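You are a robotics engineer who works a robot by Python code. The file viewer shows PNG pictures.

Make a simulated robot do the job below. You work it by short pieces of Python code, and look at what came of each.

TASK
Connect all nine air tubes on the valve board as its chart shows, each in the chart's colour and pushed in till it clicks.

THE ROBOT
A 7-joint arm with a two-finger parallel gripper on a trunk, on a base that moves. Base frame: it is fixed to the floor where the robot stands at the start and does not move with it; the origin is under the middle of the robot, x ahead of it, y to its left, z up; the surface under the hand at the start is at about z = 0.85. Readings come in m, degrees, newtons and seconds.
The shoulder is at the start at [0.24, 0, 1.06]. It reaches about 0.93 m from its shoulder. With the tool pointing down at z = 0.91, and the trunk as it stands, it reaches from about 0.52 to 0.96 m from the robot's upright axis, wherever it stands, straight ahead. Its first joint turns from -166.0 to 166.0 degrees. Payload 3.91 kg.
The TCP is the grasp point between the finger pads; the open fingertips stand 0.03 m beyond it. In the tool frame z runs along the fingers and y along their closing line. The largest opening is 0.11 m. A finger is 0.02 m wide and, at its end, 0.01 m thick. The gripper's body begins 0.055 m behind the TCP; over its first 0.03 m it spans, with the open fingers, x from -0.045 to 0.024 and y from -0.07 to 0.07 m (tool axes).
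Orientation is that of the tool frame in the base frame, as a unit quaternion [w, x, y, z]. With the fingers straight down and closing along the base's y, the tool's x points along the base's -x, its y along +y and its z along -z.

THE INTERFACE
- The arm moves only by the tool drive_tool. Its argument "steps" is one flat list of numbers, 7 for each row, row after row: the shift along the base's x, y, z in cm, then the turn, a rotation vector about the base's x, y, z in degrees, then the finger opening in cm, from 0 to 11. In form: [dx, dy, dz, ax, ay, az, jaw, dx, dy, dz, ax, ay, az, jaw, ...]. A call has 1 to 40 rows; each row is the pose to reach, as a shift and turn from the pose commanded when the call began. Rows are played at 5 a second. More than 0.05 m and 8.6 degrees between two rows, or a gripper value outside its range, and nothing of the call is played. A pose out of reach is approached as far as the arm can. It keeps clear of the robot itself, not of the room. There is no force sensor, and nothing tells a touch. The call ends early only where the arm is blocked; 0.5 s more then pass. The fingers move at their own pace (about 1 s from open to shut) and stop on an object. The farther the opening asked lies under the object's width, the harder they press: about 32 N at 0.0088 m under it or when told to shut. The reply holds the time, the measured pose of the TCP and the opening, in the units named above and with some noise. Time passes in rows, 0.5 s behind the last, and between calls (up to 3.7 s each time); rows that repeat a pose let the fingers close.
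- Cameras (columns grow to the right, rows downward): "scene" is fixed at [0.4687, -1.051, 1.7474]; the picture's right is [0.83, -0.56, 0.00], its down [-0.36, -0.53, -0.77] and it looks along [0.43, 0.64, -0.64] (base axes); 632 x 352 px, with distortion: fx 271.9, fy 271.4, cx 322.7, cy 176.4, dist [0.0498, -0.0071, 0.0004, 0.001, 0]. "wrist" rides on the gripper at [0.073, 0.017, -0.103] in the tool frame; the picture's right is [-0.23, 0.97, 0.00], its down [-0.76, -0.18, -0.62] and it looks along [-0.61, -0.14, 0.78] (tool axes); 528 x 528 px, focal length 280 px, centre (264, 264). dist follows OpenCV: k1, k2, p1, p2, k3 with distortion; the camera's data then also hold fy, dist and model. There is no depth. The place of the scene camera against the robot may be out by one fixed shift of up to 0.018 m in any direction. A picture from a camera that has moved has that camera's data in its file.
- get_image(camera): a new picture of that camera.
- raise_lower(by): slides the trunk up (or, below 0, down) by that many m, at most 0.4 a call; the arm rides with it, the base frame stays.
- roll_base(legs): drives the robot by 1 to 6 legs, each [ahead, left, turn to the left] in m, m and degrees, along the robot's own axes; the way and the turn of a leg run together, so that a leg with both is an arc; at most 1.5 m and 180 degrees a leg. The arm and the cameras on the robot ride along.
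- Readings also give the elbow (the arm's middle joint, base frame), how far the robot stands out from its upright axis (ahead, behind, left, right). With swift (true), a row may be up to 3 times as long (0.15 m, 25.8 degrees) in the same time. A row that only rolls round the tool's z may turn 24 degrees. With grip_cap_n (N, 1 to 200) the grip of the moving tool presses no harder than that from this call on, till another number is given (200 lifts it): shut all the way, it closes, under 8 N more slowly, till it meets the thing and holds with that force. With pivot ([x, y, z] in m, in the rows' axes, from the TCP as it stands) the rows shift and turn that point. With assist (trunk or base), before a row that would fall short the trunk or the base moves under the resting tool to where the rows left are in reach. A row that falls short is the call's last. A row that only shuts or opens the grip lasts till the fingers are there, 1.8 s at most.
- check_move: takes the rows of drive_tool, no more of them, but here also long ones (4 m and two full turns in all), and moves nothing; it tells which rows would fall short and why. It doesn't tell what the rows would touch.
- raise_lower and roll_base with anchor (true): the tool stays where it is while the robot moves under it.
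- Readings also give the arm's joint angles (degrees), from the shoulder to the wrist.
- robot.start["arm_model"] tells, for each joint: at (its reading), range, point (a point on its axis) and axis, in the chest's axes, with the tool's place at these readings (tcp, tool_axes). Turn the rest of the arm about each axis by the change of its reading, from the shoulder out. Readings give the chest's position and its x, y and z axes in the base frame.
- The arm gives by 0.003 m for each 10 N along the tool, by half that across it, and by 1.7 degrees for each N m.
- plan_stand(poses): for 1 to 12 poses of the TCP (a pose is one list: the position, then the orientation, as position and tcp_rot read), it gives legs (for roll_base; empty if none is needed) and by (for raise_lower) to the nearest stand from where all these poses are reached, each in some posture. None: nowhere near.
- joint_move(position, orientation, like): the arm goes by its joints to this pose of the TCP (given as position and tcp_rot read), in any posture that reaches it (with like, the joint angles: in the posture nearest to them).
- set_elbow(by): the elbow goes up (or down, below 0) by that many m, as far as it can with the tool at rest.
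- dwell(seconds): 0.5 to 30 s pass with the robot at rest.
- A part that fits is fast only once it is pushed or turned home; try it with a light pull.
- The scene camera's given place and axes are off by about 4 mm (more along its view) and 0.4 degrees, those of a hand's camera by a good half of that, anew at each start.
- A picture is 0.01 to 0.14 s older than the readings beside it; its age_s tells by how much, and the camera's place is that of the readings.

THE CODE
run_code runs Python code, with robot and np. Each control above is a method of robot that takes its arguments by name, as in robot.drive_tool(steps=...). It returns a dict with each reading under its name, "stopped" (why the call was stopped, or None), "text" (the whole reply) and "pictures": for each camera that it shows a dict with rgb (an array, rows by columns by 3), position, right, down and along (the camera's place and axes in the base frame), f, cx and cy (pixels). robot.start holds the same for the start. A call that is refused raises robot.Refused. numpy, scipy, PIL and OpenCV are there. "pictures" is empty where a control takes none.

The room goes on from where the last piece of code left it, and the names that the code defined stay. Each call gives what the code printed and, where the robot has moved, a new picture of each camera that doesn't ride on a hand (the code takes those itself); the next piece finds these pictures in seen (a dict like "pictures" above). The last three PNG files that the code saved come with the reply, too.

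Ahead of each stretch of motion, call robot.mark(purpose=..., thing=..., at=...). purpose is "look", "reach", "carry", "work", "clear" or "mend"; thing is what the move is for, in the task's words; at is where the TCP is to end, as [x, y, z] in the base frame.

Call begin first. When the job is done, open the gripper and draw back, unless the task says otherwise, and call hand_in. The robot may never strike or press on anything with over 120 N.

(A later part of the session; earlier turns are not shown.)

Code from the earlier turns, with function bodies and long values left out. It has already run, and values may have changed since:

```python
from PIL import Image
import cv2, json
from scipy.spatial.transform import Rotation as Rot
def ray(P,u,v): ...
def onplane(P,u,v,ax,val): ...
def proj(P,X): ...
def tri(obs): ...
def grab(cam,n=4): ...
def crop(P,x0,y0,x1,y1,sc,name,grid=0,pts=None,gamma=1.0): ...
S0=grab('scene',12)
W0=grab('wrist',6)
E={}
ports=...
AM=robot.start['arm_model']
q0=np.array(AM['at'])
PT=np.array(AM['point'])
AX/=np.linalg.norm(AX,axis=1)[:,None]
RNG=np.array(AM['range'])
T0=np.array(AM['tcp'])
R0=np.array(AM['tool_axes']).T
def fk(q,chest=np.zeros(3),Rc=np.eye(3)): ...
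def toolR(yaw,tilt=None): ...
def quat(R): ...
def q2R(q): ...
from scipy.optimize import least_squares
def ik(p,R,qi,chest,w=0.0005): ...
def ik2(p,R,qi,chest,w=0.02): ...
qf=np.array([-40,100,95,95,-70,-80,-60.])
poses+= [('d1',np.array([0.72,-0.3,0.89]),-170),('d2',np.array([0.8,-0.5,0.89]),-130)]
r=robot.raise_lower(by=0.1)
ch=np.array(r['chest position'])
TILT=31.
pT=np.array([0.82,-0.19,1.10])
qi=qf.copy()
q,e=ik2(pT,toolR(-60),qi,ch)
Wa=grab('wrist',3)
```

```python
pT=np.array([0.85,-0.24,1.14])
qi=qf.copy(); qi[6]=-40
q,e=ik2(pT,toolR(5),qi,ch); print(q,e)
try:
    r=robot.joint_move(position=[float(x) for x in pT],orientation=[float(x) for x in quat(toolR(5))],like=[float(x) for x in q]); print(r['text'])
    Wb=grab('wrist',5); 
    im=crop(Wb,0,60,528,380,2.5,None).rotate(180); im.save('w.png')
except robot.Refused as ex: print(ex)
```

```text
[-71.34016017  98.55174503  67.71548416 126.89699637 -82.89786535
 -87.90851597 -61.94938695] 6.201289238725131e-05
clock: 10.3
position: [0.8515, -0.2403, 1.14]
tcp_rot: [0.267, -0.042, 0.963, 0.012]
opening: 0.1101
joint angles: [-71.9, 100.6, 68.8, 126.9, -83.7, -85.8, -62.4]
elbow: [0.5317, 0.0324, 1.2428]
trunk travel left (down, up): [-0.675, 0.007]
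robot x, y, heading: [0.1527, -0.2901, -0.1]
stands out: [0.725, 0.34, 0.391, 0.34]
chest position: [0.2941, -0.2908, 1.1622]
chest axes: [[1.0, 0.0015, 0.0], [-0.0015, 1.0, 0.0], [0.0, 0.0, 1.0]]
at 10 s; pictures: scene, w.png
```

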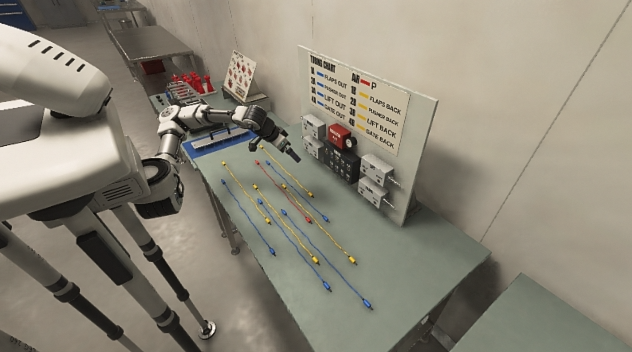

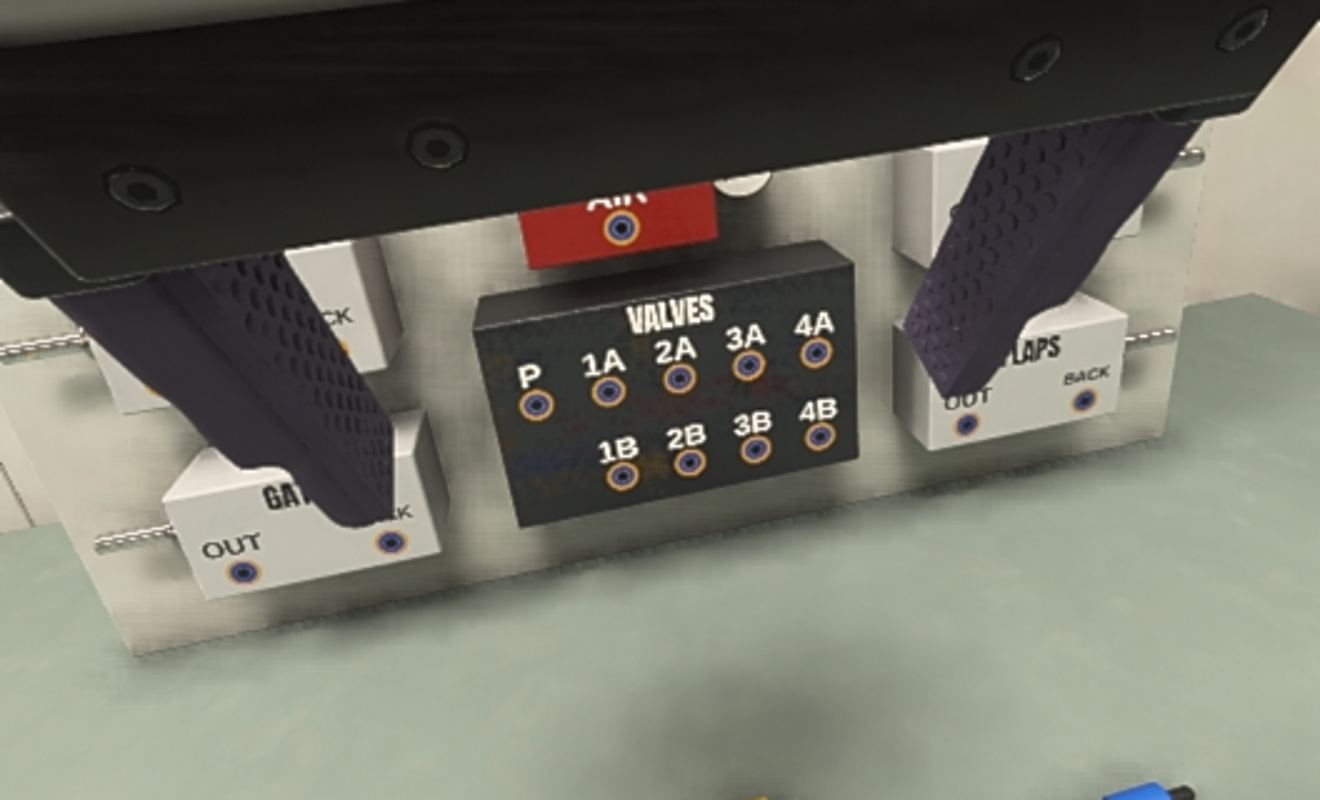

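```python
import pickle
def grab(cam,n=4):
    ims=[];rs=[]
    for i in range(n):
        r=robot.get_image(camera=cam); ims.append(r['pictures'][cam])
    Q=dict(ims[-1]); Q['rgb']=np.mean([p['rgb'].astype(float) for p in ims],0).round().astype(np.uint8)
    for k in ['position','right','down','along']: Q[k]=np.mean([p[k] for p in ims],0)
    Q['sd']=np.std([p['position'] for p in ims],0)
    return Q
t=[robot.get_image(camera='wrist') for i in range(4)]
print([k for k in t[0]]); 
for x in t: print(x['pictures']['wrist']['position'],x['pictures']['wrist']['along'])
pw={'P':(536,405),'1A':(608,391),'2A':(679,378),'3A':(748,365),'4A':(816,352),'1B':(622,476),'2B':(689,462),'3B':(755,449),'4B':(819,436),'AIR':(621,228),'GAo':(243,572),'GAb':(391,542),'FLo':(967,424),'FLb':(1085,400)}
PW={k:(528-a/2.5-.5,380-b/2.5-.5) for k,(a,b) in pw.items()}
for k in PW:
    X,e=tri([(S0,*ports[k]),(Wb,*PW[k])]); print(k,np.round(X,4),e)
crop(Wb,150,150,380,320,5,'w.png',20,pts=list(PW.values()))
crop(Wa,90,150,460,340,3.5,'w2.png',20)
```

```text
['stopped', 'text', 'taken', 'pictures']
[ 0.7345 -0.235   1.1899] [ 0.9323 -0.0594 -0.3567]
[ 0.7345 -0.235   1.1899] [ 0.9323 -0.0594 -0.3567]
[ 0.7345 -0.235   1.1899] [ 0.9323 -0.0594 -0.3567]
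[ 0.7345 -0.235   1.1899] [ 0.9323 -0.0594 -0.3567]
P [ 1.065  -0.1819  1.0141] [array([-0.1,  1.1]), array([2.1, 3.1])]
1A [ 1.0693 -0.2206  1.0122] [array([-0.1,  0.9]), array([1.6, 2.5])]
2A [ 1.0722 -0.2595  1.0117] [array([-0.2,  0.9]), array([1.6, 2.6])]
3A [ 1.0741 -0.2985  1.011 ] [array([-0.2,  0.7]), array([1.3, 2.1])]
4A [ 1.0772 -0.3378  1.0108] [array([-0.2,  0.8]), array([1.3, 2.2])]
1B [ 1.0682 -0.2209  0.9581] [array([-0.2,  0.7]), array([1.3, 2.3])]
2B [ 1.0695 -0.2597  0.958 ] [array([-0.2,  0.6]), array([1. , 1.8])]
3B [ 1.0729 -0.2985  0.9572] [array([-0.2,  0.6]), array([1.1, 2. ])]
4B [ 1.0758 -0.3373  0.9564] [array([-0.2,  0.6]), array([1. , 1.8])]
AIR [ 1.0709 -0.2394  1.1005] [array([0.1, 1.1]), array([2.4, 3.1])]
GAo [ 1.0535 -0.0152  0.9498] [array([-0.,  1.]), array([2.2, 3.1])]
GAb [ 1.061  -0.0906  0.9475] [array([-0.1,  1. ]), array([1.9, 3.4])]
FLo [ 1.0795 -0.4293  0.9449] [array([-0.3,  0.6]), array([1.1, 1.8])]
FLb [ 1.0848 -0.5071  0.9448] [array([-0.4,  0.8]), array([1.5, 2.1])]
at 10 s; pictures: w.png, w2.png
```

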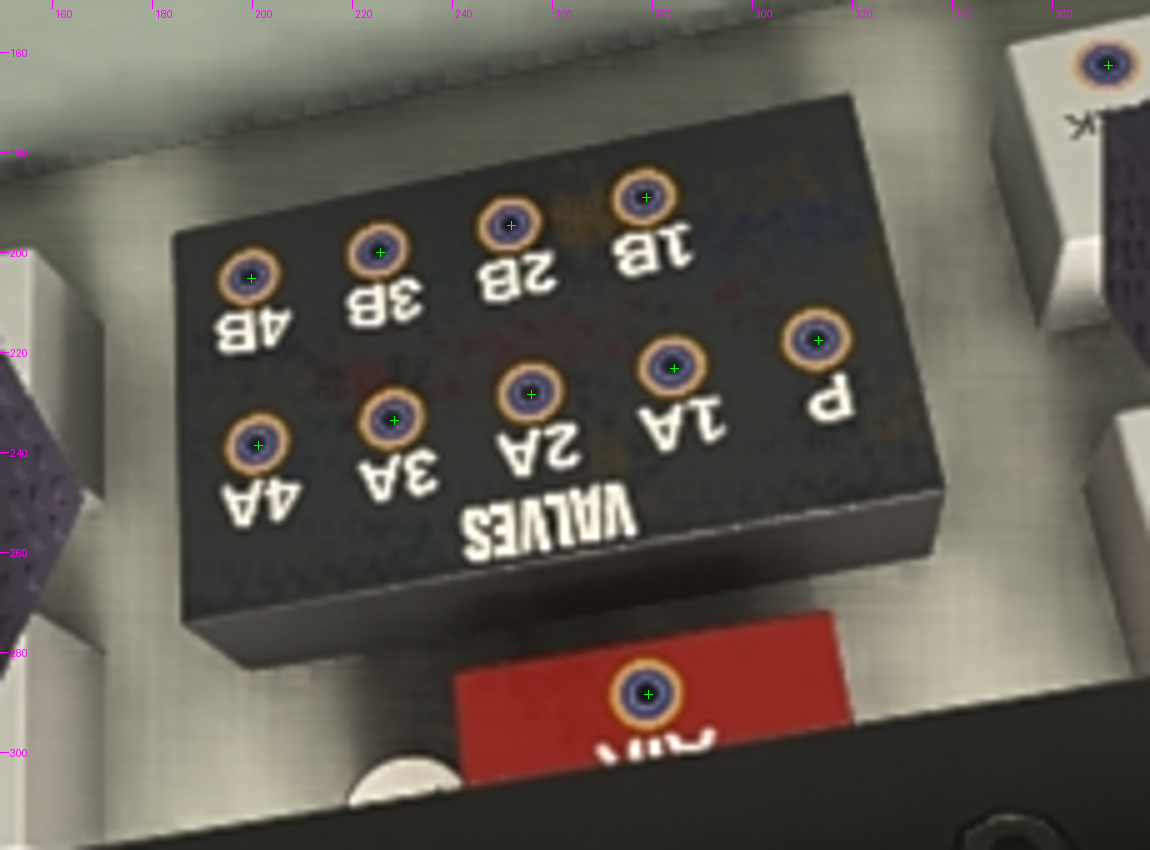

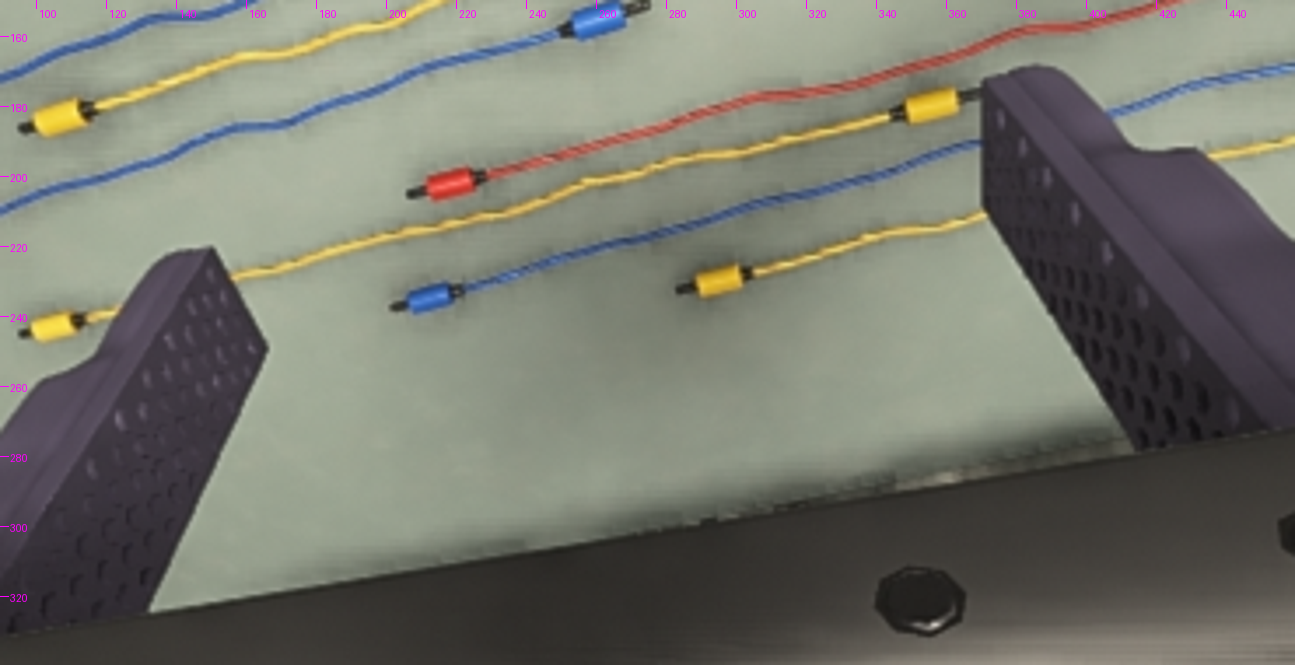

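```python
def camR(P): 
    M=np.stack([P['right'],P['down'],P['along']],1); U,_,Vt=np.linalg.svd(M); return U@Vt
for P,p,R in [(W0,[0.5554, 0.0247, 1.1403],toolR(0,0)),(Wa,[0.7091, -0.265, 1.2388],toolR(0.1,0)),(Wb,[0.8515, -0.2403, 1.14],q2R([0.267, -0.042, 0.963, 0.012]))]:
    print(np.round(R.T@(P['position']-np.array(p)),4),np.round(R.T@camR(P),4).T.tolist())
RC=toolR(0,0).T@camR(W0); TC=np.array([0.073,0.017,-0.103])
PTool=dict(position=TC,right=RC[:,0],down=RC[:,1],along=RC[:,2],f=W0['f'],cx=263.5,cy=263.5)
for (u,v),y in [((150.2,220),-.055),((166,249),-.055),((370,172),.055),((370,209),.055),((131.5,324),-.055),((415,278),.055)]:
    print(np.round(onplane(PTool,u,v,1,y),4))
# plugs seen in both wrist pictures
for nm,a,b in [('B2l',(352,505),(663,191)),('Y2l',(482,502),(813,187)),('Y3l',(440,611),(711,360)),('Y1r',(203,514),(493,207))]:
    print(nm,tri([(W0,a[0]/2,a[1]/2),(Wa,b[0]/2,b[1]/2)]))
for nm,b in [('Y4r',(591,460)),('B4r',(425,470)),('Rr',(437,405)),('B3l',(522,311)),('B1r',(278,181))]:
    print(nm,onplane(Wa,b[0]/2,b[1]/2,2,0.862))
crop(Wb,0,0,528,528,2,'w.png',50)
```

```text
[ 0.0732  0.0177 -0.1017] [[-0.2264, 0.974, -0.0008], [-0.7617, -0.1775, -0.6231], [-0.6071, -0.1405, 0.7821]]
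[ 0.0729  0.0172 -0.1032] [[-0.2274, 0.9738, 0.001], [-0.7615, -0.1772, -0.6235], [-0.607, -0.1425, 0.7818]]
[ 0.0738  0.0155 -0.1025] [[-0.2284, 0.9736, -0.0023], [-0.7603, -0.1799, -0.6241], [-0.6081, -0.1408, 0.7813]]
[ 0.0166 -0.055   0.0218]
[-0.0018 -0.055   0.0216]
[0.0144 0.055  0.027 ]
[-0.0052  0.055   0.0267]
[-0.002  -0.055  -0.0299]
[-0.0044  0.055  -0.0276]
B2l (array([ 0.72055983, -0.1650273 ,  0.86053709]), [array([0. , 0.1]), array([-0. , -0.1])])
Y2l (array([ 0.7426021 , -0.05712535,  0.86090243]), [array([0.2, 0.2]), array([-0.2, -0.3])])
Y3l (array([ 0.8603069 , -0.13408912,  0.86125049]), [array([0.1, 0.1]), array([-0.1, -0.1])])
Y1r (array([ 0.70093062, -0.29130122,  0.86173338]), [array([0.7, 0.5]), array([-0.6, -0.8])])
Y4r [ 0.93845633 -0.25372535  0.862     ]
B4r [ 0.91229613 -0.41944935  0.862     ]
Rr [ 0.84683992 -0.38434806  0.862     ]
B3l [ 0.78134123 -0.28715177  0.862     ]
B1r [ 0.65025365 -0.44004733  0.862     ]
at 10 s; pictures: w.png
```

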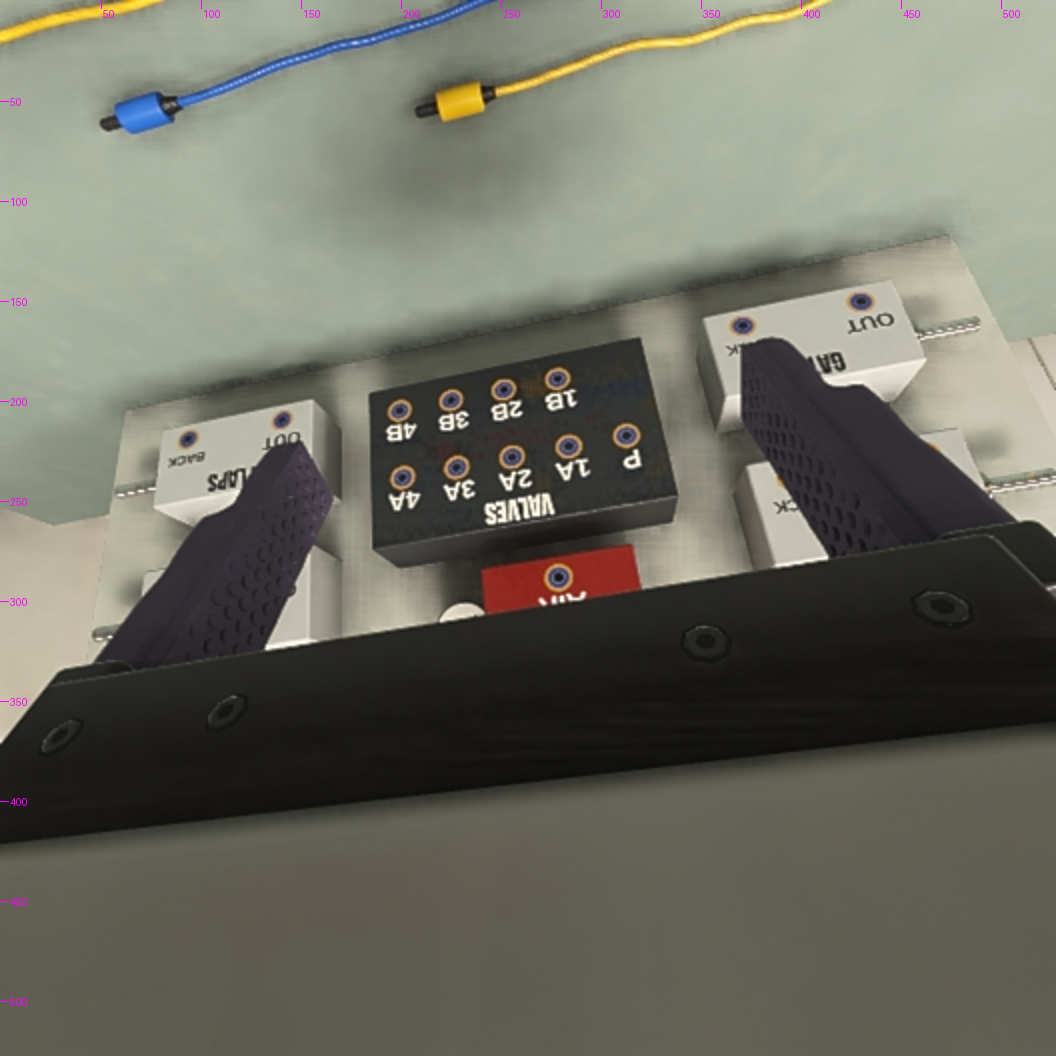

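```python
from scipy.interpolate import PchipInterpolator
CMD=dict(p=pT.copy(),yaw=5.,tilt=31.,jaw=11.)
LOG=[]
def mkrows(wps,v=0.04,w=8.0,ease=True,hold=0):
    # wps: list of dict(p,yaw,tilt,jaw)
    K=[np.r_[CMD['p'],CMD['yaw'],CMD['tilt'],CMD['jaw']]]
    for d in wps:
        l=K[-1]; K.append(np.r_[d.get('p',l[:3]),d.get('yaw',l[3]),d.get('tilt',l[4]),d.get('jaw',l[5])])
    K=np.array(K)
    seg=[max(np.linalg.norm(b[:3]-a[:3])/d.get('v',v),np.hypot(b[3]-a[3],b[4]-a[4])/w,0.05) for a,b,d in zip(K[:-1],K[1:],wps)]
    s=np.r_[0,np.cumsum(seg)]
    f=PchipInterpolator(s,K) if len(K)>2 else (lambda t:K[0]+(K[1]-K[0])*(np.asarray(t)/s[-1])[:,None])
    n=max(1,int(np.ceil(s[-1]+(1 if ease and s[-1]>1.5 else 0))))
    Rs=toolR(CMD['yaw'],CMD['tilt'])
    while True:
        if ease and n>2:
            wt=np.ones(n); wt[0]=0.55; wt[-1]=0.45
        else: wt=np.ones(n)
        X=f(np.cumsum(wt)/wt.sum()*s[-1]); X[-1]=K[-1]
        A=np.vstack([K[0],X]); D=np.diff(A,axis=0)
        if np.linalg.norm(D[:,:3],axis=1).max()<0.049 and np.hypot(D[:,3],D[:,4]).max()<8.5: break
        n+=1
    X=np.vstack([X]+[X[-1]]*hold)
    rows=[]
    for x in X:
        rv=np.degrees(Rot.from_matrix(toolR(x[3],x[4])@Rs.T).as_rotvec())
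        rows.append(np.r_[(x[:3]-CMD['p'])*100,rv,np.clip(x[5],0,11)])
    return np.array(rows),X
def go(wps,check=True,quiet=False,cap=None,**kw):
    if isinstance(wps,dict): wps=[wps]
    rows,X=mkrows(wps,**kw)
    st=[float(x) for x in rows.ravel()]
    if check and (len(rows)>3):
        c=robot.check_move(steps=st)
        if 'short' in c['text'] and not ('no row' in c['text'].lower() or 'none' in c['text'].lower()):
            print('CHECK:',c['text']); raise RuntimeError('check failed')
    r=robot.drive_tool(steps=st,**({'grip_cap_n':cap} if cap else {}))
    x=X[-1]; CMD.update(p=x[:3].copy(),yaw=x[3],tilt=x[4],jaw=x[5])
    global LAST; LAST=r
    err=np.array(r['position'])-CMD['p']; re=np.degrees(Rot.from_matrix(q2R(r['tcp_rot'])@toolR(x[3],x[4]).T).as_rotvec())
    if not quiet or r['stopped']: print('t',r['clock'],'rows',len(rows),'pos',r['position'],'err mm',np.round(err*1000,1),'rot',np.round(re,1),'open',r['opening'],'q',np.round(r['joint angles']).astype(int).tolist(),'stop',r['stopped'])
    if r['stopped']: print(r['text']); raise RuntimeError('stopped')
    return r
def hdir(yaw): return np.array([np.cos(np.radians(yaw)),np.sin(np.radians(yaw)),0])
def ldir(yaw): return hdir(yaw+90)
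UP=np.array([0,0,1.])
C=np.array([0.938,-0.254,0.860]); yw=-87.
pg=C-hdir(yw)*0.0135+UP*0.025
wp=[dict(p=pg+UP*0.075,yaw=yw,jaw=3.6)]
rows,X=mkrows(wp); print(robot.check_move(steps=[float(x) for x in rows.ravel()]))
```

```text
{'stopped': None, 'text': 'every row is in reach', 'every row is in reach': '', 'pictures': {}}
at 10 s; pictures: scene
```

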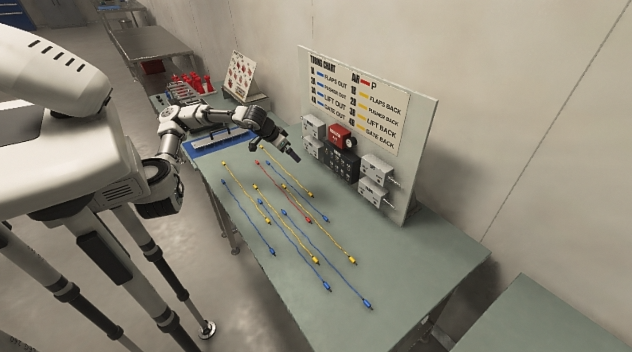

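```python
robot.mark(purpose='reach',thing='yellow tube',at=[float(x) for x in pg])
r=go(wp)
def wshot(n=3):
    P=grab('wrist',n); P['cx']=263.5; P['cy']=263.5; P['cmd']={k:np.copy(v) for k,v in CMD.items()}; P['tcp']=np.array(LAST['position']); P['R']=q2R(LAST['tcp_rot']); P['open']=LAST['opening']; LOG.append(P); return P
for P in (W0,Wa,Wb): P['cx']=P['cy']=263.5
Wc=wshot(); crop(Wc,0,0,528,400,2.2,'w.png',50,pts=proj(Wc,C))
print(np.round(Wc['R'].T@(Wc['position']-Wc['tcp']),4),np.round(toolR(CMD['yaw']).T@(Wc['position']-CMD['p']),4))
```

```text
t 13.4 rows 13 pos [0.9358, -0.2415, 0.9594] err mm [-1.5 -1.  -0.6] rot [ 0.1  0.  -0.2] open 0.0358 q [-60, 77, 80, 90, -103, -84, 59] stop None
[ 0.0735  0.0189 -0.103 ] [ 0.0729  0.0179 -0.1021]
at 13 s; pictures: scene, w.png
```

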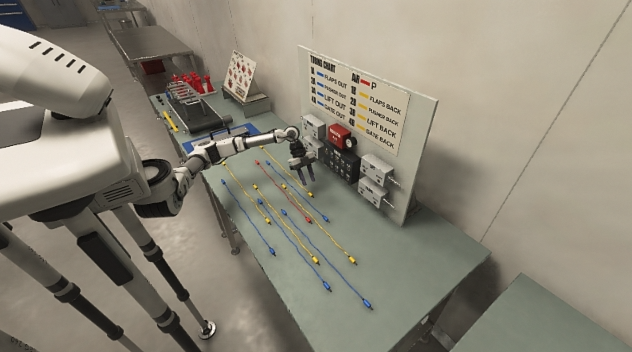

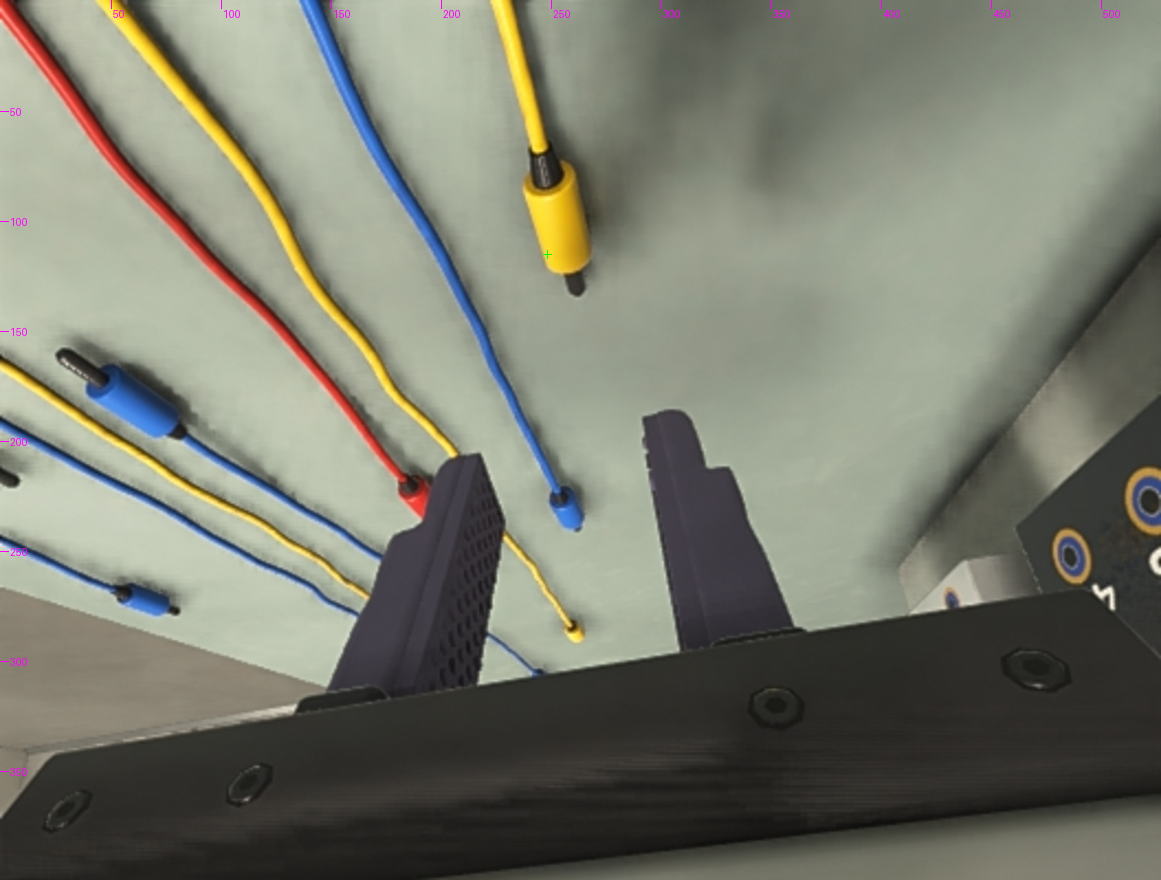

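```python
from scipy import ndimage as ndi
from scipy.spatial import ConvexHull
def score(P,col):
    a=P['rgb'].astype(float); R,G,B=a[...,0],a[...,1],a[...,2]
    if col=='Y': return (R+G)/2-B-15-np.maximum(0,R-G-50)*2
    if col=='B': return B-R+5
    if col=='R': return R-G
def blob(P,col,uv,rad,th=None):
    s=score(P,col); x0=int(max(0,uv[0]-rad));x1=int(min(528,uv[0]+rad));y0=int(max(0,uv[1]-rad));y1=int(min(528,uv[1]+rad))
    s=s[y0:y1,x0:x1]; U=4
    s=cv2.resize(s,None,fx=U,fy=U,interpolation=cv2.INTER_CUBIC)
    if th is None: th=0.45*np.percentile(s[s>30],70)
    m=s>th
    dt=ndi.distance_transform_edt(m)
    yy,xx=np.mgrid[:m.shape[0],:m.shape[1]]
    i=np.argmax(dt*np.exp(-(((xx+.5)/U-.5+x0-uv[0])**2+((yy+.5)/U-.5+y0-uv[1])**2)/(2*(rad*0.8)**2))); iy,ix=np.unravel_index(i,m.shape)
    r=dt[iy,ix]*0.42
    core=dt>r; lab,_=ndi.label(core); core=lab==lab[iy,ix]
    reg=m&(ndi.distance_transform_edt(~core)<r*1.5)
    lab,_=ndi.label(reg); reg=lab==lab[iy,ix]
    c=max(cv2.findContours(reg.astype(np.uint8),cv2.RETR_EXTERNAL,cv2.CHAIN_APPROX_NONE)[0],key=len)[:,0,:].astype(float)
    c=(c+.5)/U-.5+[x0,y0]
    cen=np.array([(xx[reg].mean()+.5)/U-.5+x0,(yy[reg].mean()+.5)/U-.5+y0])
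    return c[::max(1,len(c)//60)],cen
TH=np.linspace(0,2*np.pi,36,endpoint=False)
def cylpts(c,a,L,r):
    a=a/np.linalg.norm(a); e1=np.cross(a,[0.01,0.02,1]); e1/=np.linalg.norm(e1); e2=np.cross(a,e1)
    ring=r*(np.cos(TH)[:,None]*e1+np.sin(TH)[:,None]*e2)
    return np.vstack([c+a*L/2+ring,c-a*L/2+ring])
def sdist(uv,pts):
    eq=ConvexHull(uv).equations
    return (pts@eq[:,:2].T+eq[:,2]).max(1)
def cal(P,k):
    Q=dict(P); Rm=camR(P); Q['position']=P['position']+Rm@k[:3]; R2=Rm@Rot.from_rotvec(k[3:6]).as_matrix()
    Q['right'],Q['down'],Q['along']=R2.T; Q['f']=P['f']*(1+k[6]); return Q
V={'0':W0,'a':Wa,'b':Wb,'c':Wc}
ob={'Y4r':[('a',295.5,230),('b',230,50),('c',253,98)],'B4r':[('a',212.5,235),('b',71,56),('c',257,231)],'B3l':[('a',261,155.5),('c',60,182)],'B1r':[('a',139,90.5),('c',67,273)],
'B2l':[('0',176,252.5),('a',331.5,95.5)],'Y2l':[('0',241,251),('a',406.5,93.5)],'Y3l':[('0',220,305.5),('a',355.5,180)],'Y3r':[('a',104.5,243),('c',261,288)]}
OB={}
for k,l in ob.items():
    OB[k]=[(v,)+blob(V[v],k[0],(u,w),32 if (v=='c' and k in('Y4r','B3l')) else 18) for v,u,w in l]
keys=list(OB)
c0={k:tri([(V[v],*cen) for v,c,cen in OB[k]])[0] for k in keys}
fing=[((150.2,220),(0.01,-.055,.03)),((166,249),(-0.01,-.055,.03)),((370,172),(0.01,.055,.03)),((370,209),(-0.01,.055,.03))]
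pob={'4B':[('b',*PW['4B']),('c',1071/2.2-.5,555/2.2-.5)],'FLo':[('b',*PW['FLo']),('c',952/2.2-.5,599/2.2-.5)]}
def res(x,show=False):
    k=x[:7];L,r,z=x[7:10];out=[];Q={v:cal(V[v],k) for v in V}
    for i,key in enumerate(keys):
        cx,cy,ya=x[10+3*i:13+3*i]; pts=cylpts(np.array([cx,cy,z]),hdir(ya),L,r)
        for v,c,cen in OB[key]:
            d=sdist(proj(Q[v],pts),c); out.append(d*0.25)
            if show: print(key,v,round(d.mean(),2),round(d.std(),2))
    for key,l in pob.items():
        X,_=tri([(Q[v],u,w) for v,u,w in l]); out+= [proj(Q[v],X)[0]-[u,w] for v,u,w in l]
        if show: print(key,X,out[-2:])
    out.append(k/np.array([.003,.003,.005,.006,.006,.006,.005])*0.5)
    return np.concatenate(out)
x0=np.r_[np.zeros(7),.025,.007,.86,np.concatenate([[c0[k][0],c0[k][1],92] for k in keys])]
sol=least_squares(res,x0,x_scale=np.r_[[.001]*10,[.001,.001,1]*len(keys)],loss='soft_l1',f_scale=0.3)
res(sol.x,True); KC=sol.x[:7].copy(); print(np.round(sol.x[:10],4)); print({k:np.round(sol.x[10+3*i:13+3*i],4).tolist() for i,k in enumerate(keys)})
Q=cal(PTool,KC)
for (u,v),X in fing: print(np.round(onplane(Q,u,v,1,X[1]),4),proj(Q,np.array(X))-[u,v])
```

```text
Y4r a 0.32 0.32
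Y4r b 0.41 0.5
Y4r c -0.74 1.69
B4r a 0.12 0.21
B4r b -0.18 0.8
B4r c -0.74 1.44
B3l a 0.32 0.27
B3l c -0.96 1.01
B1r a 0.05 0.46
B1r c -0.6 1.02
B2l 0 -0.12 0.31
B2l a 0.33 0.22
Y2l 0 0.37 0.29
Y2l a 0.21 0.35
Y3l 0 0.33 0.18
Y3l a 0.16 0.17
Y3r a 0.09 0.75
Y3r c 1.74 2.92
4B [ 1.09150728 -0.3386674   0.94282392] [array([-0.00698839, -0.01826653]), array([0.03983901, 0.02200209])]
FLo [ 1.09698304 -0.43454252  0.92817868] [array([-0.34265758, -0.9180568 ]), array([1.2686729 , 0.84613566])]
[ 1.000e-03 -4.000e-03  2.600e-03 -2.700e-03  2.000e-03  3.000e-04
  1.450e-02  2.200e-02  6.200e-03  8.524e-01]
{'Y4r': [0.9439, -0.2529, 92.9342], 'B4r': [0.9184, -0.4186, 93.3918], 'B3l': [0.7859, -0.2862, 93.6641], 'B1r': [0.6552, -0.4402, 92.764], 'B2l': [0.7253, -0.1631, 92.1473], 'Y2l': [0.7472, -0.0562, 93.3154], 'Y3l': [0.8654, -0.132, 92.2531], 'Y3r': [0.8859, -0.6391, 100.568]}
[ 0.0152 -0.055   0.03  ] [[4.64025947 8.39180458]]
[-0.0036 -0.055   0.0299] [[4.93497339 8.70260879]]
[0.0161 0.055  0.0284] [[-1.05023994 11.14386924]]
[-0.003   0.055   0.0282] [[-1.08850788 10.27685924]]
at 13 s; pictures: none, as the robot has not moved
```

```python
from PIL import ImageDraw
def ov(P,cen,rad,sc,curves=(),dots=()):
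    x0=int(cen[0]-rad);y0=int(cen[1]-rad)
    im=Image.fromarray(P['rgb']).crop((x0,y0,x0+2*rad,y0+2*rad)).resize((2*rad*sc,)*2,Image.BICUBIC); d=ImageDraw.Draw(im)
    T=lambda p:((p[0]-x0+.5)*sc,(p[1]-y0+.5)*sc)
    for c in curves: d.line([T(p) for p in list(c)+[c[0]]],fill=(255,0,255))
    for p in dots: x,y=T(p); d.ellipse([x-1,y-1,x+1,y+1],fill=(0,255,0))
    return im
def sheet(ims,n,name):
    w=max(i.size[0] for i in ims);h=max(i.size[1] for i in ims); S=Image.new('RGB',(w*n,h*((len(ims)+n-1)//n)))
    for j,i in enumerate(ims): S.paste(i,(j%n*w,j//n*h))
    S.save(name)
def hull(uv): return uv[ConvexHull(uv).vertices]
ims=[]
for i,key in enumerate(keys):
    cx,cy,ya=sol.x[10+3*i:13+3*i]; pts=cylpts(np.array([cx,cy,sol.x[9]]),hdir(ya),*sol.x[7:9])
    for v,c,cen in OB[key]:
        if key in('Y4r','B4r','B3l','B1r','Y3r'): ims.append(ov(V[v],cen,40 if v=='c' and key in('Y4r','B3l') else 20,4 if v=='c' and key in('Y4r','B3l') else 8,[hull(proj(cal(V[v],KC),pts))],c))
sheet(ims,4,'w.png')
crop(Wc,400,190,528,300,8,'w2.png',10)
```

```text
at 13 s; pictures: w.png, w2.png
```

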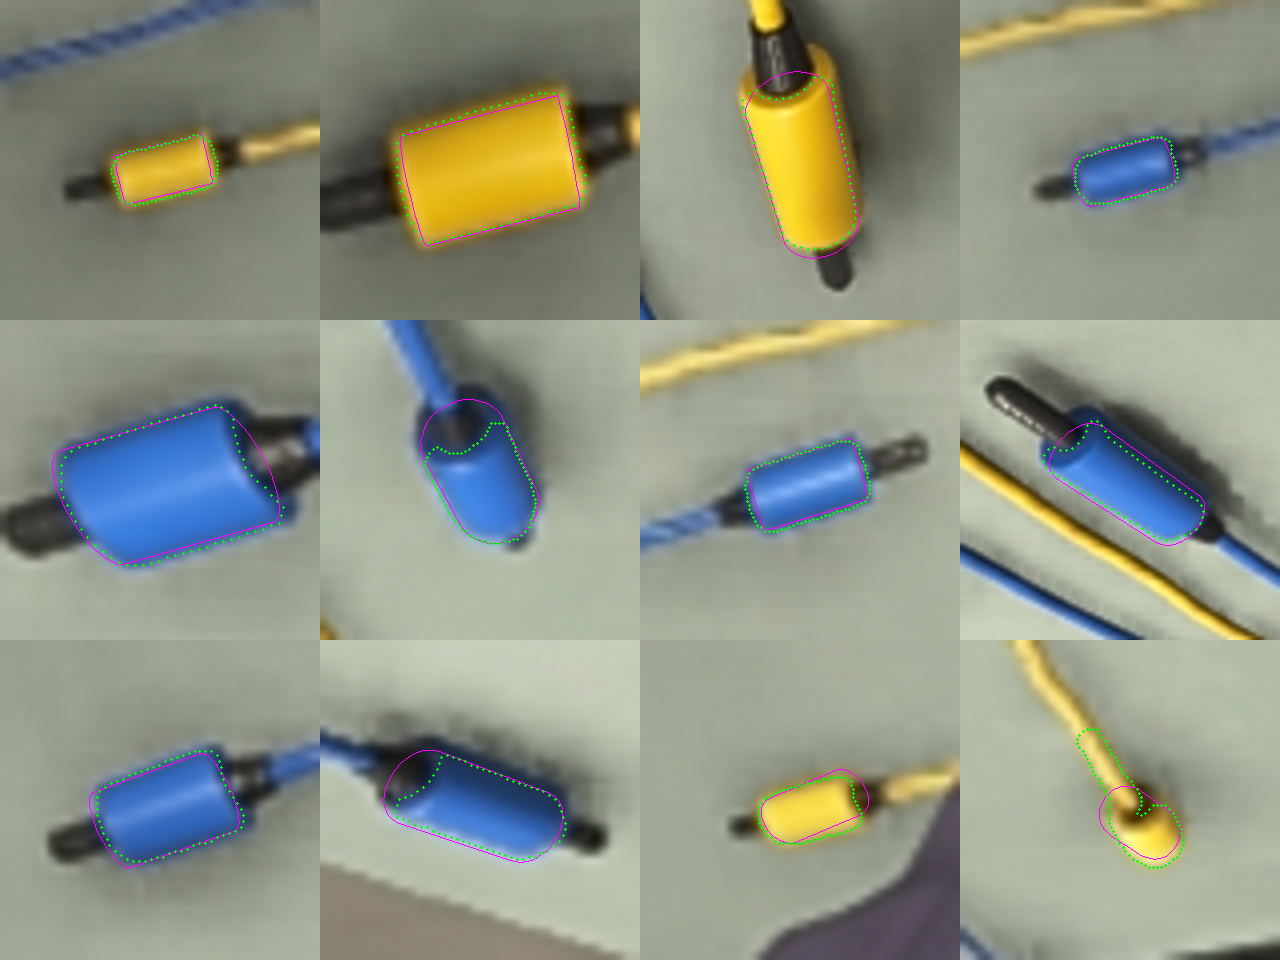

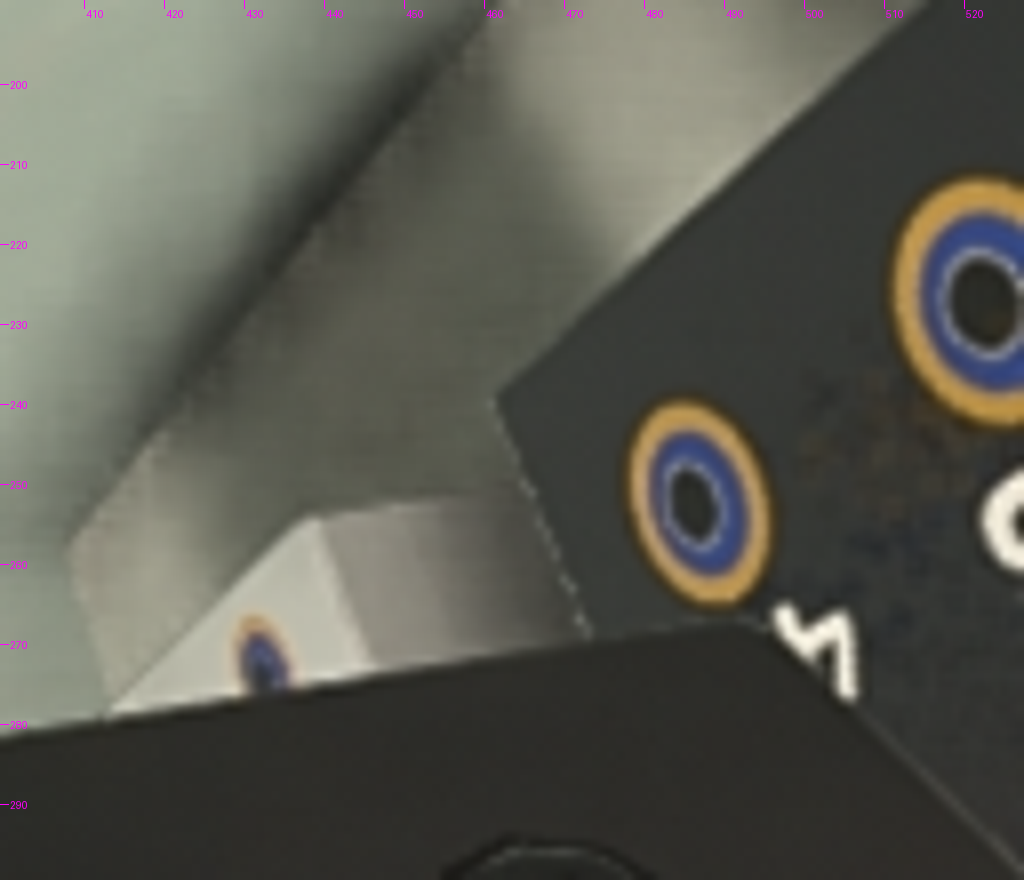

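```python
DIM=dict(L=.023,r=.0063,Ls=.013,rs=.0026,Lc=.008,rc0=.0036,rc1=.0026,rt=.002)
TH=np.linspace(0,2*np.pi,24,endpoint=False)
def rings(c,a,prof):
    a=a/np.linalg.norm(a); e1=np.cross(a,[0.011,0.017,1]); e1/=np.linalg.norm(e1); e2=np.cross(a,e1)
    ring=np.cos(TH)[:,None]*e1+np.sin(TH)[:,None]*e2
    return np.vstack([c+a*s+ring*r for s,r in prof])
def parts(c,a,D=None):
    D=D or DIM; h=D['L']/2; b=0.0006
    return dict(stem=rings(c,a,[(h,D['rs']),(h+D['Ls']-.0016,D['rs']),(h+D['Ls'],D['rs']-.0011)]),
      body=rings(c,a,[(-h,D['r']-b),(-h+b,D['r']),(h-b,D['r']),(h,D['r']-b)]),
      cone=rings(c,a,[(-h,D['rc0']),(-h-D['Lc'],D['rc1'])]),
      tube=rings(c,a,[(-h-D['Lc'],D['rt']),(-h-D['Lc']-.015,D['rt'])]))
def feats(P,col):
    a=P['rgb'].astype(float); R,G,B=a[...,0],a[...,1],a[...,2]; I=a.max(2)
    if col=='Y': s=(np.minimum(R,G*1.25)-B)/(I+25); lo,hi=0.15,0.62
    if col=='B': s=(B-R)/(I+25); lo,hi=-0.02,0.50
    if col=='R': s=(R-G)/(I+25); lo,hi=0.0,0.55
    f1=np.clip((s-lo)/(hi-lo),0,1)
    f2=np.clip((105-I)/45,0,1)*(1-f1)
    return f1,f2
def render(Q,c,a,px,D=None,sg=0.55):
    pr=parts(c,a,D); al={k:1/(1+np.exp(np.clip(sdist(proj(Q,v),px)/sg*1.7,-30,30))) for k,v in pr.items()}
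    s=(np.array(Q['position'])-c)@a; h=(D or DIM)['L']/2
    order=['stem','body','cone','tube'] if s<-h else (['tube','cone','body','stem'] if s>h else ['tube','cone','stem','body'])
    m1=np.zeros(len(px));m2=m1.copy()
    for k in order:
        m1=m1*(1-al[k])+al[k]*(k in('body','tube')); m2=m2*(1-al[k])+al[k]*(k in('stem','cone'))
    return m1,m2
def roi(Q,c,a,mar):
    pr=parts(c,a); uv=proj(Q,np.vstack([pr['stem'],pr['body'],pr['cone']]))
    lo=np.clip(np.floor(uv.min(0)-mar),0,527).astype(int); hi=np.clip(np.ceil(uv.max(0)+mar),0,527).astype(int)
    yy,xx=np.mgrid[lo[1]:hi[1]+1,lo[0]:hi[0]+1]; px=np.stack([xx.ravel(),yy.ravel()],1)
    return px[sdist(uv,px.astype(float))<mar]
def adir(yaw,pitch=0): return hdir(yaw)*np.cos(np.radians(pitch))+UP*np.sin(np.radians(pitch))
def plugov(Q,c,a,rad=40,sc=5):
    return ov(Q,proj(Q,c)[0],rad,sc,[hull(proj(Q,v)) for k,v in parts(c,a).items() if k!='tube'])
# ports
def ringfeat(P):
    a=P['rgb'].astype(float); return (a[...,0]-a[...,2])/(a.max(2)+40)
def fitring(Q,X,byaw,rng=0.004,mask=None):
    # shift of ring centre within the board plane that best matches blue-in-orange pattern
    f=ringfeat(Q); e1=ldir(byaw); g=np.arange(-.0095,.0096,.0004); A,B=np.meshgrid(g,g); rr=np.hypot(A,B); m=rr<.0095; A,B,rr=A[m],B[m],rr[m]
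    sg=lambda x:1/(1+np.exp(-x/0.0003))
    T=sg(rr-RP[1])*sg(RP[2]-rr)*0.5-0.45*sg(rr-RP[0])*sg(RP[1]-rr)
    def cost(d):
        uv=proj(Q,X+np.outer(A+d[0],e1)+np.outer(B+d[1],UP)); v=ndi.map_coordinates(f,[uv[:,1],uv[:,0]],order=1,mode='nearest')
        w=np.ones(len(v)) if mask is None else ndi.map_coordinates(mask.astype(float),[uv[:,1],uv[:,0]],order=1,mode='constant')
        if w.sum()<40: return 0
        vm=v-(w*v).sum()/w.sum(); tm=T-(w*T).sum()/w.sum()
        return -(w*vm*tm).sum()/np.sqrt((w*vm*vm).sum()*(w*tm*tm).sum()+1e-12)
    gs=np.arange(-rng,rng+1e-6,.001); best=min([(cost((a,b)),a,b) for a in gs for b in gs])
    from scipy.optimize import minimize
    o=minimize(lambda d:cost(d/1000),np.array(best[1:])*1000,method='Nelder-Mead',options=dict(xatol=.01,fatol=1e-5,initial_simplex=np.array(best[1:])*1000+np.array([[0,0],[.4,0],[0,.4]])))
    Y=X+e1*o.x[0]/1000+UP*o.x[1]/1000
    return Y,proj(Q,Y)[0],-o.fun
RP=[.0035,.0060,.0083]
PB={}
for k,uv in PW.items():
    X=onplane(Wb,*uv,0,1.088); Y,u,sc=fitring(Wb,X,3.5,0.002); PB[k]=u; print(k,np.round(u-uv,2),round(sc,2))
PCc={}
for k,uv in {'4B':(486,252.3),'3B':(522.5,227.3)}.items():
    X=onplane(Wc,*uv,0,1.088); Y,u,sc=fitring(Wc,X,3.5,0.002,mask=np.ones((528,528))); PCc[k]=u; print(k,np.round(u,2),round(sc,2))
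PCc['FLo']=np.array([432.2,273.0])
FE={(v,c):feats(V[v],c) for v in V for c in 'YB'}
x=np.r_[KC[:6],0,.023,.0063,.013,.0026,.008,.854,sol.x[10:]]; x[-1]=92
YO={k:(-180 if k[-1]=='r' else 0) for k in keys}
PXS={}
def unpack(x):
    D=dict(DIM); D.update(L=x[7],r=x[8],Ls=x[9],rs=x[10],Lc=x[11]); return x[:7],D,x[12]
def res2(x,sg):
    k,D,z=unpack(x); Q={v:cal(V[v],k) for v in V}; out=[]
    for i,key in enumerate(keys):
        cx,cy,ya=x[13+3*i:16+3*i]
        for v,_,_ in OB[key]:
            px=PXS[key,v]; m1,m2=render(Q[v],np.array([cx,cy,z]),hdir(ya+YO[key]),px.astype(float),D,sg); f1,f2=FE[v,key[0]]
            out+=[(m1-f1[px[:,1],px[:,0]])*0.5,(m2-f2[px[:,1],px[:,0]])*0.25]
    for key in PCc:
        l=[('b',PB[key]),('c',PCc[key])]; X,_=tri([(Q[v],*u) for v,u in l]); out+=[(proj(Q[v],X)[0]-u)*(1 if key!='FLo' else .5) for v,u in l]
    out.append(k/np.array([.003,.003,.005,.006,.006,.006,.001])*0.5)
    return np.concatenate(out)
import time; t0=time.time()
for sg,mar in [(1.2,6),(0.6,3)]:
    k,D,z=unpack(x)
    for i,key in enumerate(keys):
        for v,_,_ in OB[key]: PXS[key,v]=roi(cal(V[v],k),np.array([x[13+3*i],x[14+3*i],z]),hdir(x[15+3*i]+YO[key]),mar)
    so=least_squares(res2,x,args=(sg,),x_scale=np.r_[[.001]*13,[.001,.001,1]*len(keys)],diff_step=None,max_nfev=12); x=so.x
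    print(time.time()-t0,so.cost,np.round(x[:13],4))
KC,D,ZP=unpack(x); DIM.update(D); XB=x.copy()
print({k:np.round(x[13+3*i:16+3*i],4).tolist() for i,k in enumerate(keys)})
for key in PCc: print(key,tri([(cal(Wb,KC),*PB[key]),(cal(Wc,KC),*PCc[key])]))
Q=cal(PTool,KC)
for (u,v),X in fing: print(np.round(onplane(Q,u,v,1,X[1]),4))
ims=[]
for i,key in enumerate(keys):
    for v,c,cen in OB[key]:
        big=v=='c' and key in('Y4r','B3l')
        if key in('Y4r','B4r','B3l','B1r','Y3r'): ims.append(plugov(cal(V[v],KC),np.array([x[13+3*i],x[14+3*i],ZP]),hdir(x[15+3*i]+YO[key]),40 if big else 20,4 if big else 8))
sheet(ims,4,'w.png')
```

```text
P [-0.29 -0.07] 0.69
1A [-0.4  -0.17] 0.69
2A [-0.23 -0.14] 0.7
3A [-0.18 -0.07] 0.68
4A [-0.11 -0.22] 0.68
1B [-0.38  0.01] 0.67
2B [-0.47 -0.15] 0.66
3B [-0.35 -0.11] 0.66
4B [-0.5  -0.08] 0.65
AIR [-0.22  0.06] 0.65
GAo [-0.32 -0.17] 0.71
GAb [-0.15 -0.14] 0.71
FLo [-0.03 -0.27] 0.7
FLb [ 0.24 -0.23] 0.68
4B [486.84 252.45] 0.75
3B [522.05 227.16] 0.79
15.650933742523193 36.03232341844034 [ 1.50e-03 -1.00e-03  6.60e-03 -8.00e-04  7.00e-04  4.00e-04  0.00e+00
  2.58e-02  6.90e-03  1.25e-02  2.30e-03  6.50e-03  8.54e-01]
30.39363980293274 33.11457224715746 [ 1.700e-03 -1.000e-04  6.600e-03 -3.000e-04  8.000e-04  1.000e-04
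 -1.000e-04  2.580e-02  6.900e-03  1.290e-02  2.400e-03  6.400e-03
  8.549e-01]
{'Y4r': [0.9442, -0.2529, 92.7756], 'B4r': [0.9189, -0.4178, 94.2321], 'B3l': [0.7869, -0.2862, 93.2048], 'B1r': [0.6557, -0.4389, 92.6238], 'B2l': [0.7262, -0.1633, 92.724], 'Y2l': [0.7482, -0.0567, 92.8257], 'Y3l': [0.866, -0.1322, 92.7945], 'Y3r': [0.8868, -0.6401, 91.8763]}
4B (array([ 1.09023716, -0.33944563,  0.94637711]), [array([0.1, 0.1]), array([-0.3, -0.2])])
3B (array([ 1.08784265, -0.29963387,  0.94622749]), [array([0., 0.]), array([-0., -0.])])
FLo (array([ 1.09540323, -0.43443423,  0.93217409]), [array([-0.2, -0.5]), array([0.7, 0.4])])
[ 0.0116 -0.055   0.0285]
[-0.0071 -0.055   0.0284]
[0.0114 0.055  0.0291]
[-0.0077  0.055   0.0288]
at 13 s; pictures: w.png
```

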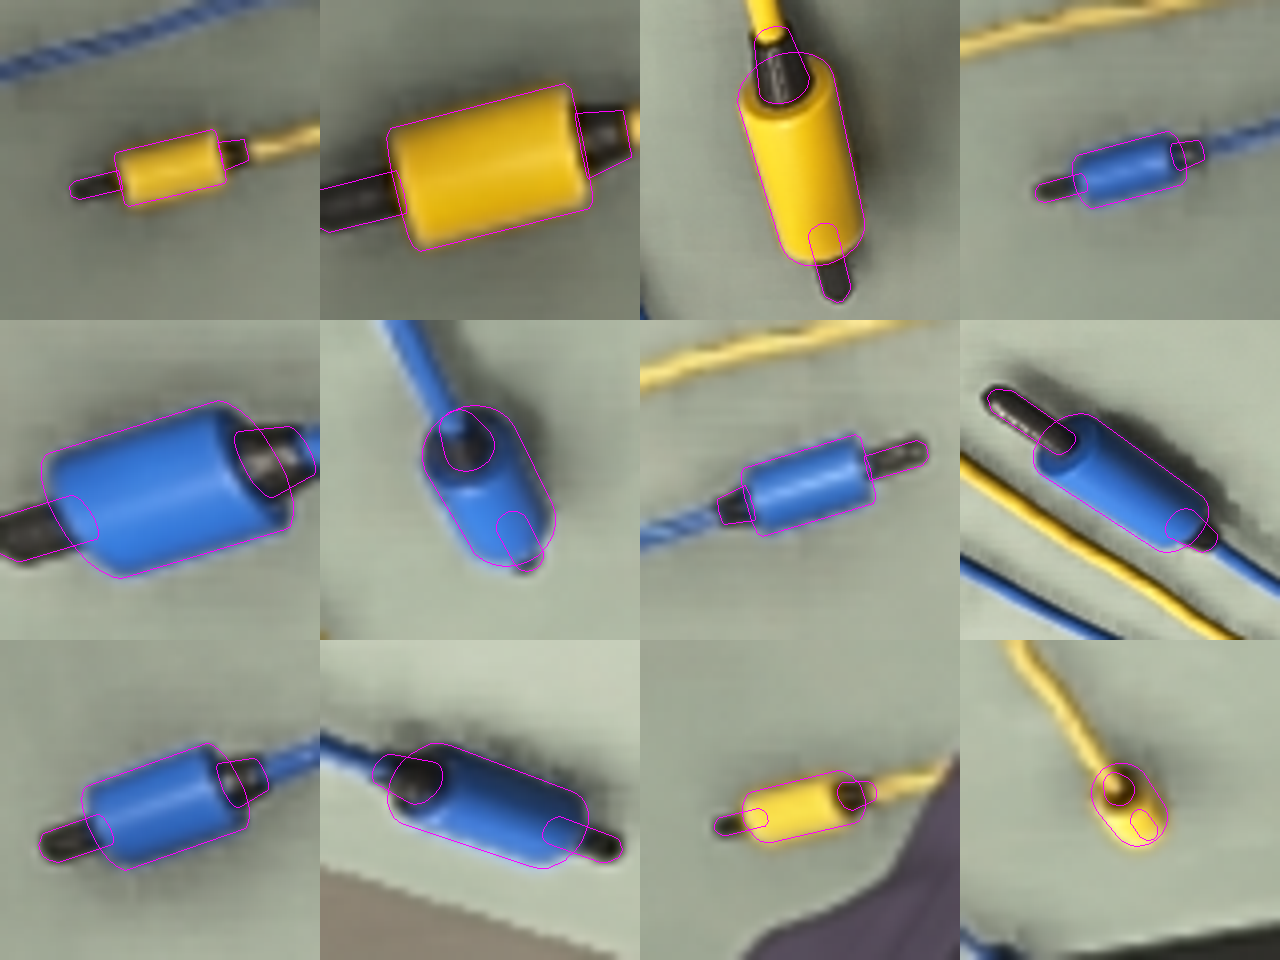

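```python
for i in range(5):
    r=robot.dwell(seconds=0.5); P=robot.get_image(camera='wrist')['pictures']['wrist']
    p,Rr,_=fk(np.array(r['joint angles']),np.array(r['chest position']),np.array(r['chest axes']).T)
    print(r['clock'],r['position'],r['tcp_rot'],P['position'],P['along'],P['right'],np.round(p,4),r['chest position'],r['robot x, y, heading'])
print(Wc['position'],Wc['along'],CMD)
```

```text
13.9 [0.9358, -0.2414, 0.9595] [0.193, 0.665, 0.698, -0.184] [ 0.9489 -0.1247  1.0102] [-0.0955 -0.9277 -0.361 ] [ 0.9821 -0.1468  0.1175] [ 0.9359 -0.2404  0.9601] [0.293, -0.2899, 1.16] [0.1528, -0.2901, -0.1]
14.4 [0.9357, -0.2415, 0.9595] [0.193, 0.664, 0.699, -0.183] [ 0.9489 -0.1247  1.0101] [-0.0955 -0.9277 -0.3609] [ 0.9822 -0.1467  0.1175] [ 0.9358 -0.2404  0.9601] [0.2929, -0.2899, 1.16] [0.1527, -0.2901, -0.1]
14.9 [0.9357, -0.2415, 0.9595] [0.193, 0.664, 0.699, -0.183] [ 0.9489 -0.1247  1.0101] [-0.0955 -0.9277 -0.3609] [ 0.9822 -0.1467  0.1175] [ 0.9358 -0.2404  0.9601] [0.2929, -0.2899, 1.16] [0.1527, -0.2901, -0.1]
15.4 [0.9358, -0.2415, 0.9595] [0.193, 0.664, 0.699, -0.183] [ 0.9489 -0.1247  1.0101] [-0.0954 -0.9277 -0.3609] [ 0.9822 -0.1467  0.1175] [ 0.9358 -0.2404  0.9601] [0.2929, -0.2899, 1.16] [0.1527, -0.2901, -0.1]
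16.0 [0.9358, -0.2415, 0.9595] [0.193, 0.664, 0.699, -0.183] [ 0.9489 -0.1247  1.0101] [-0.0954 -0.9277 -0.3609] [ 0.9822 -0.1467  0.1175] [ 0.9358 -0.2404  0.9601] [0.2929, -0.2899, 1.16] [0.1527, -0.2901, -0.1]
[ 0.9491 -0.1247  1.01  ] [-0.0967 -0.9276 -0.3607] {'p': array([ 0.93729346, -0.2405185 ,  0.96      ]), 'yaw': np.float64(-87.0), 'tilt': np.float64(31.0), 'jaw': np.float64(3.6)}
at 16 s; pictures: scene
```

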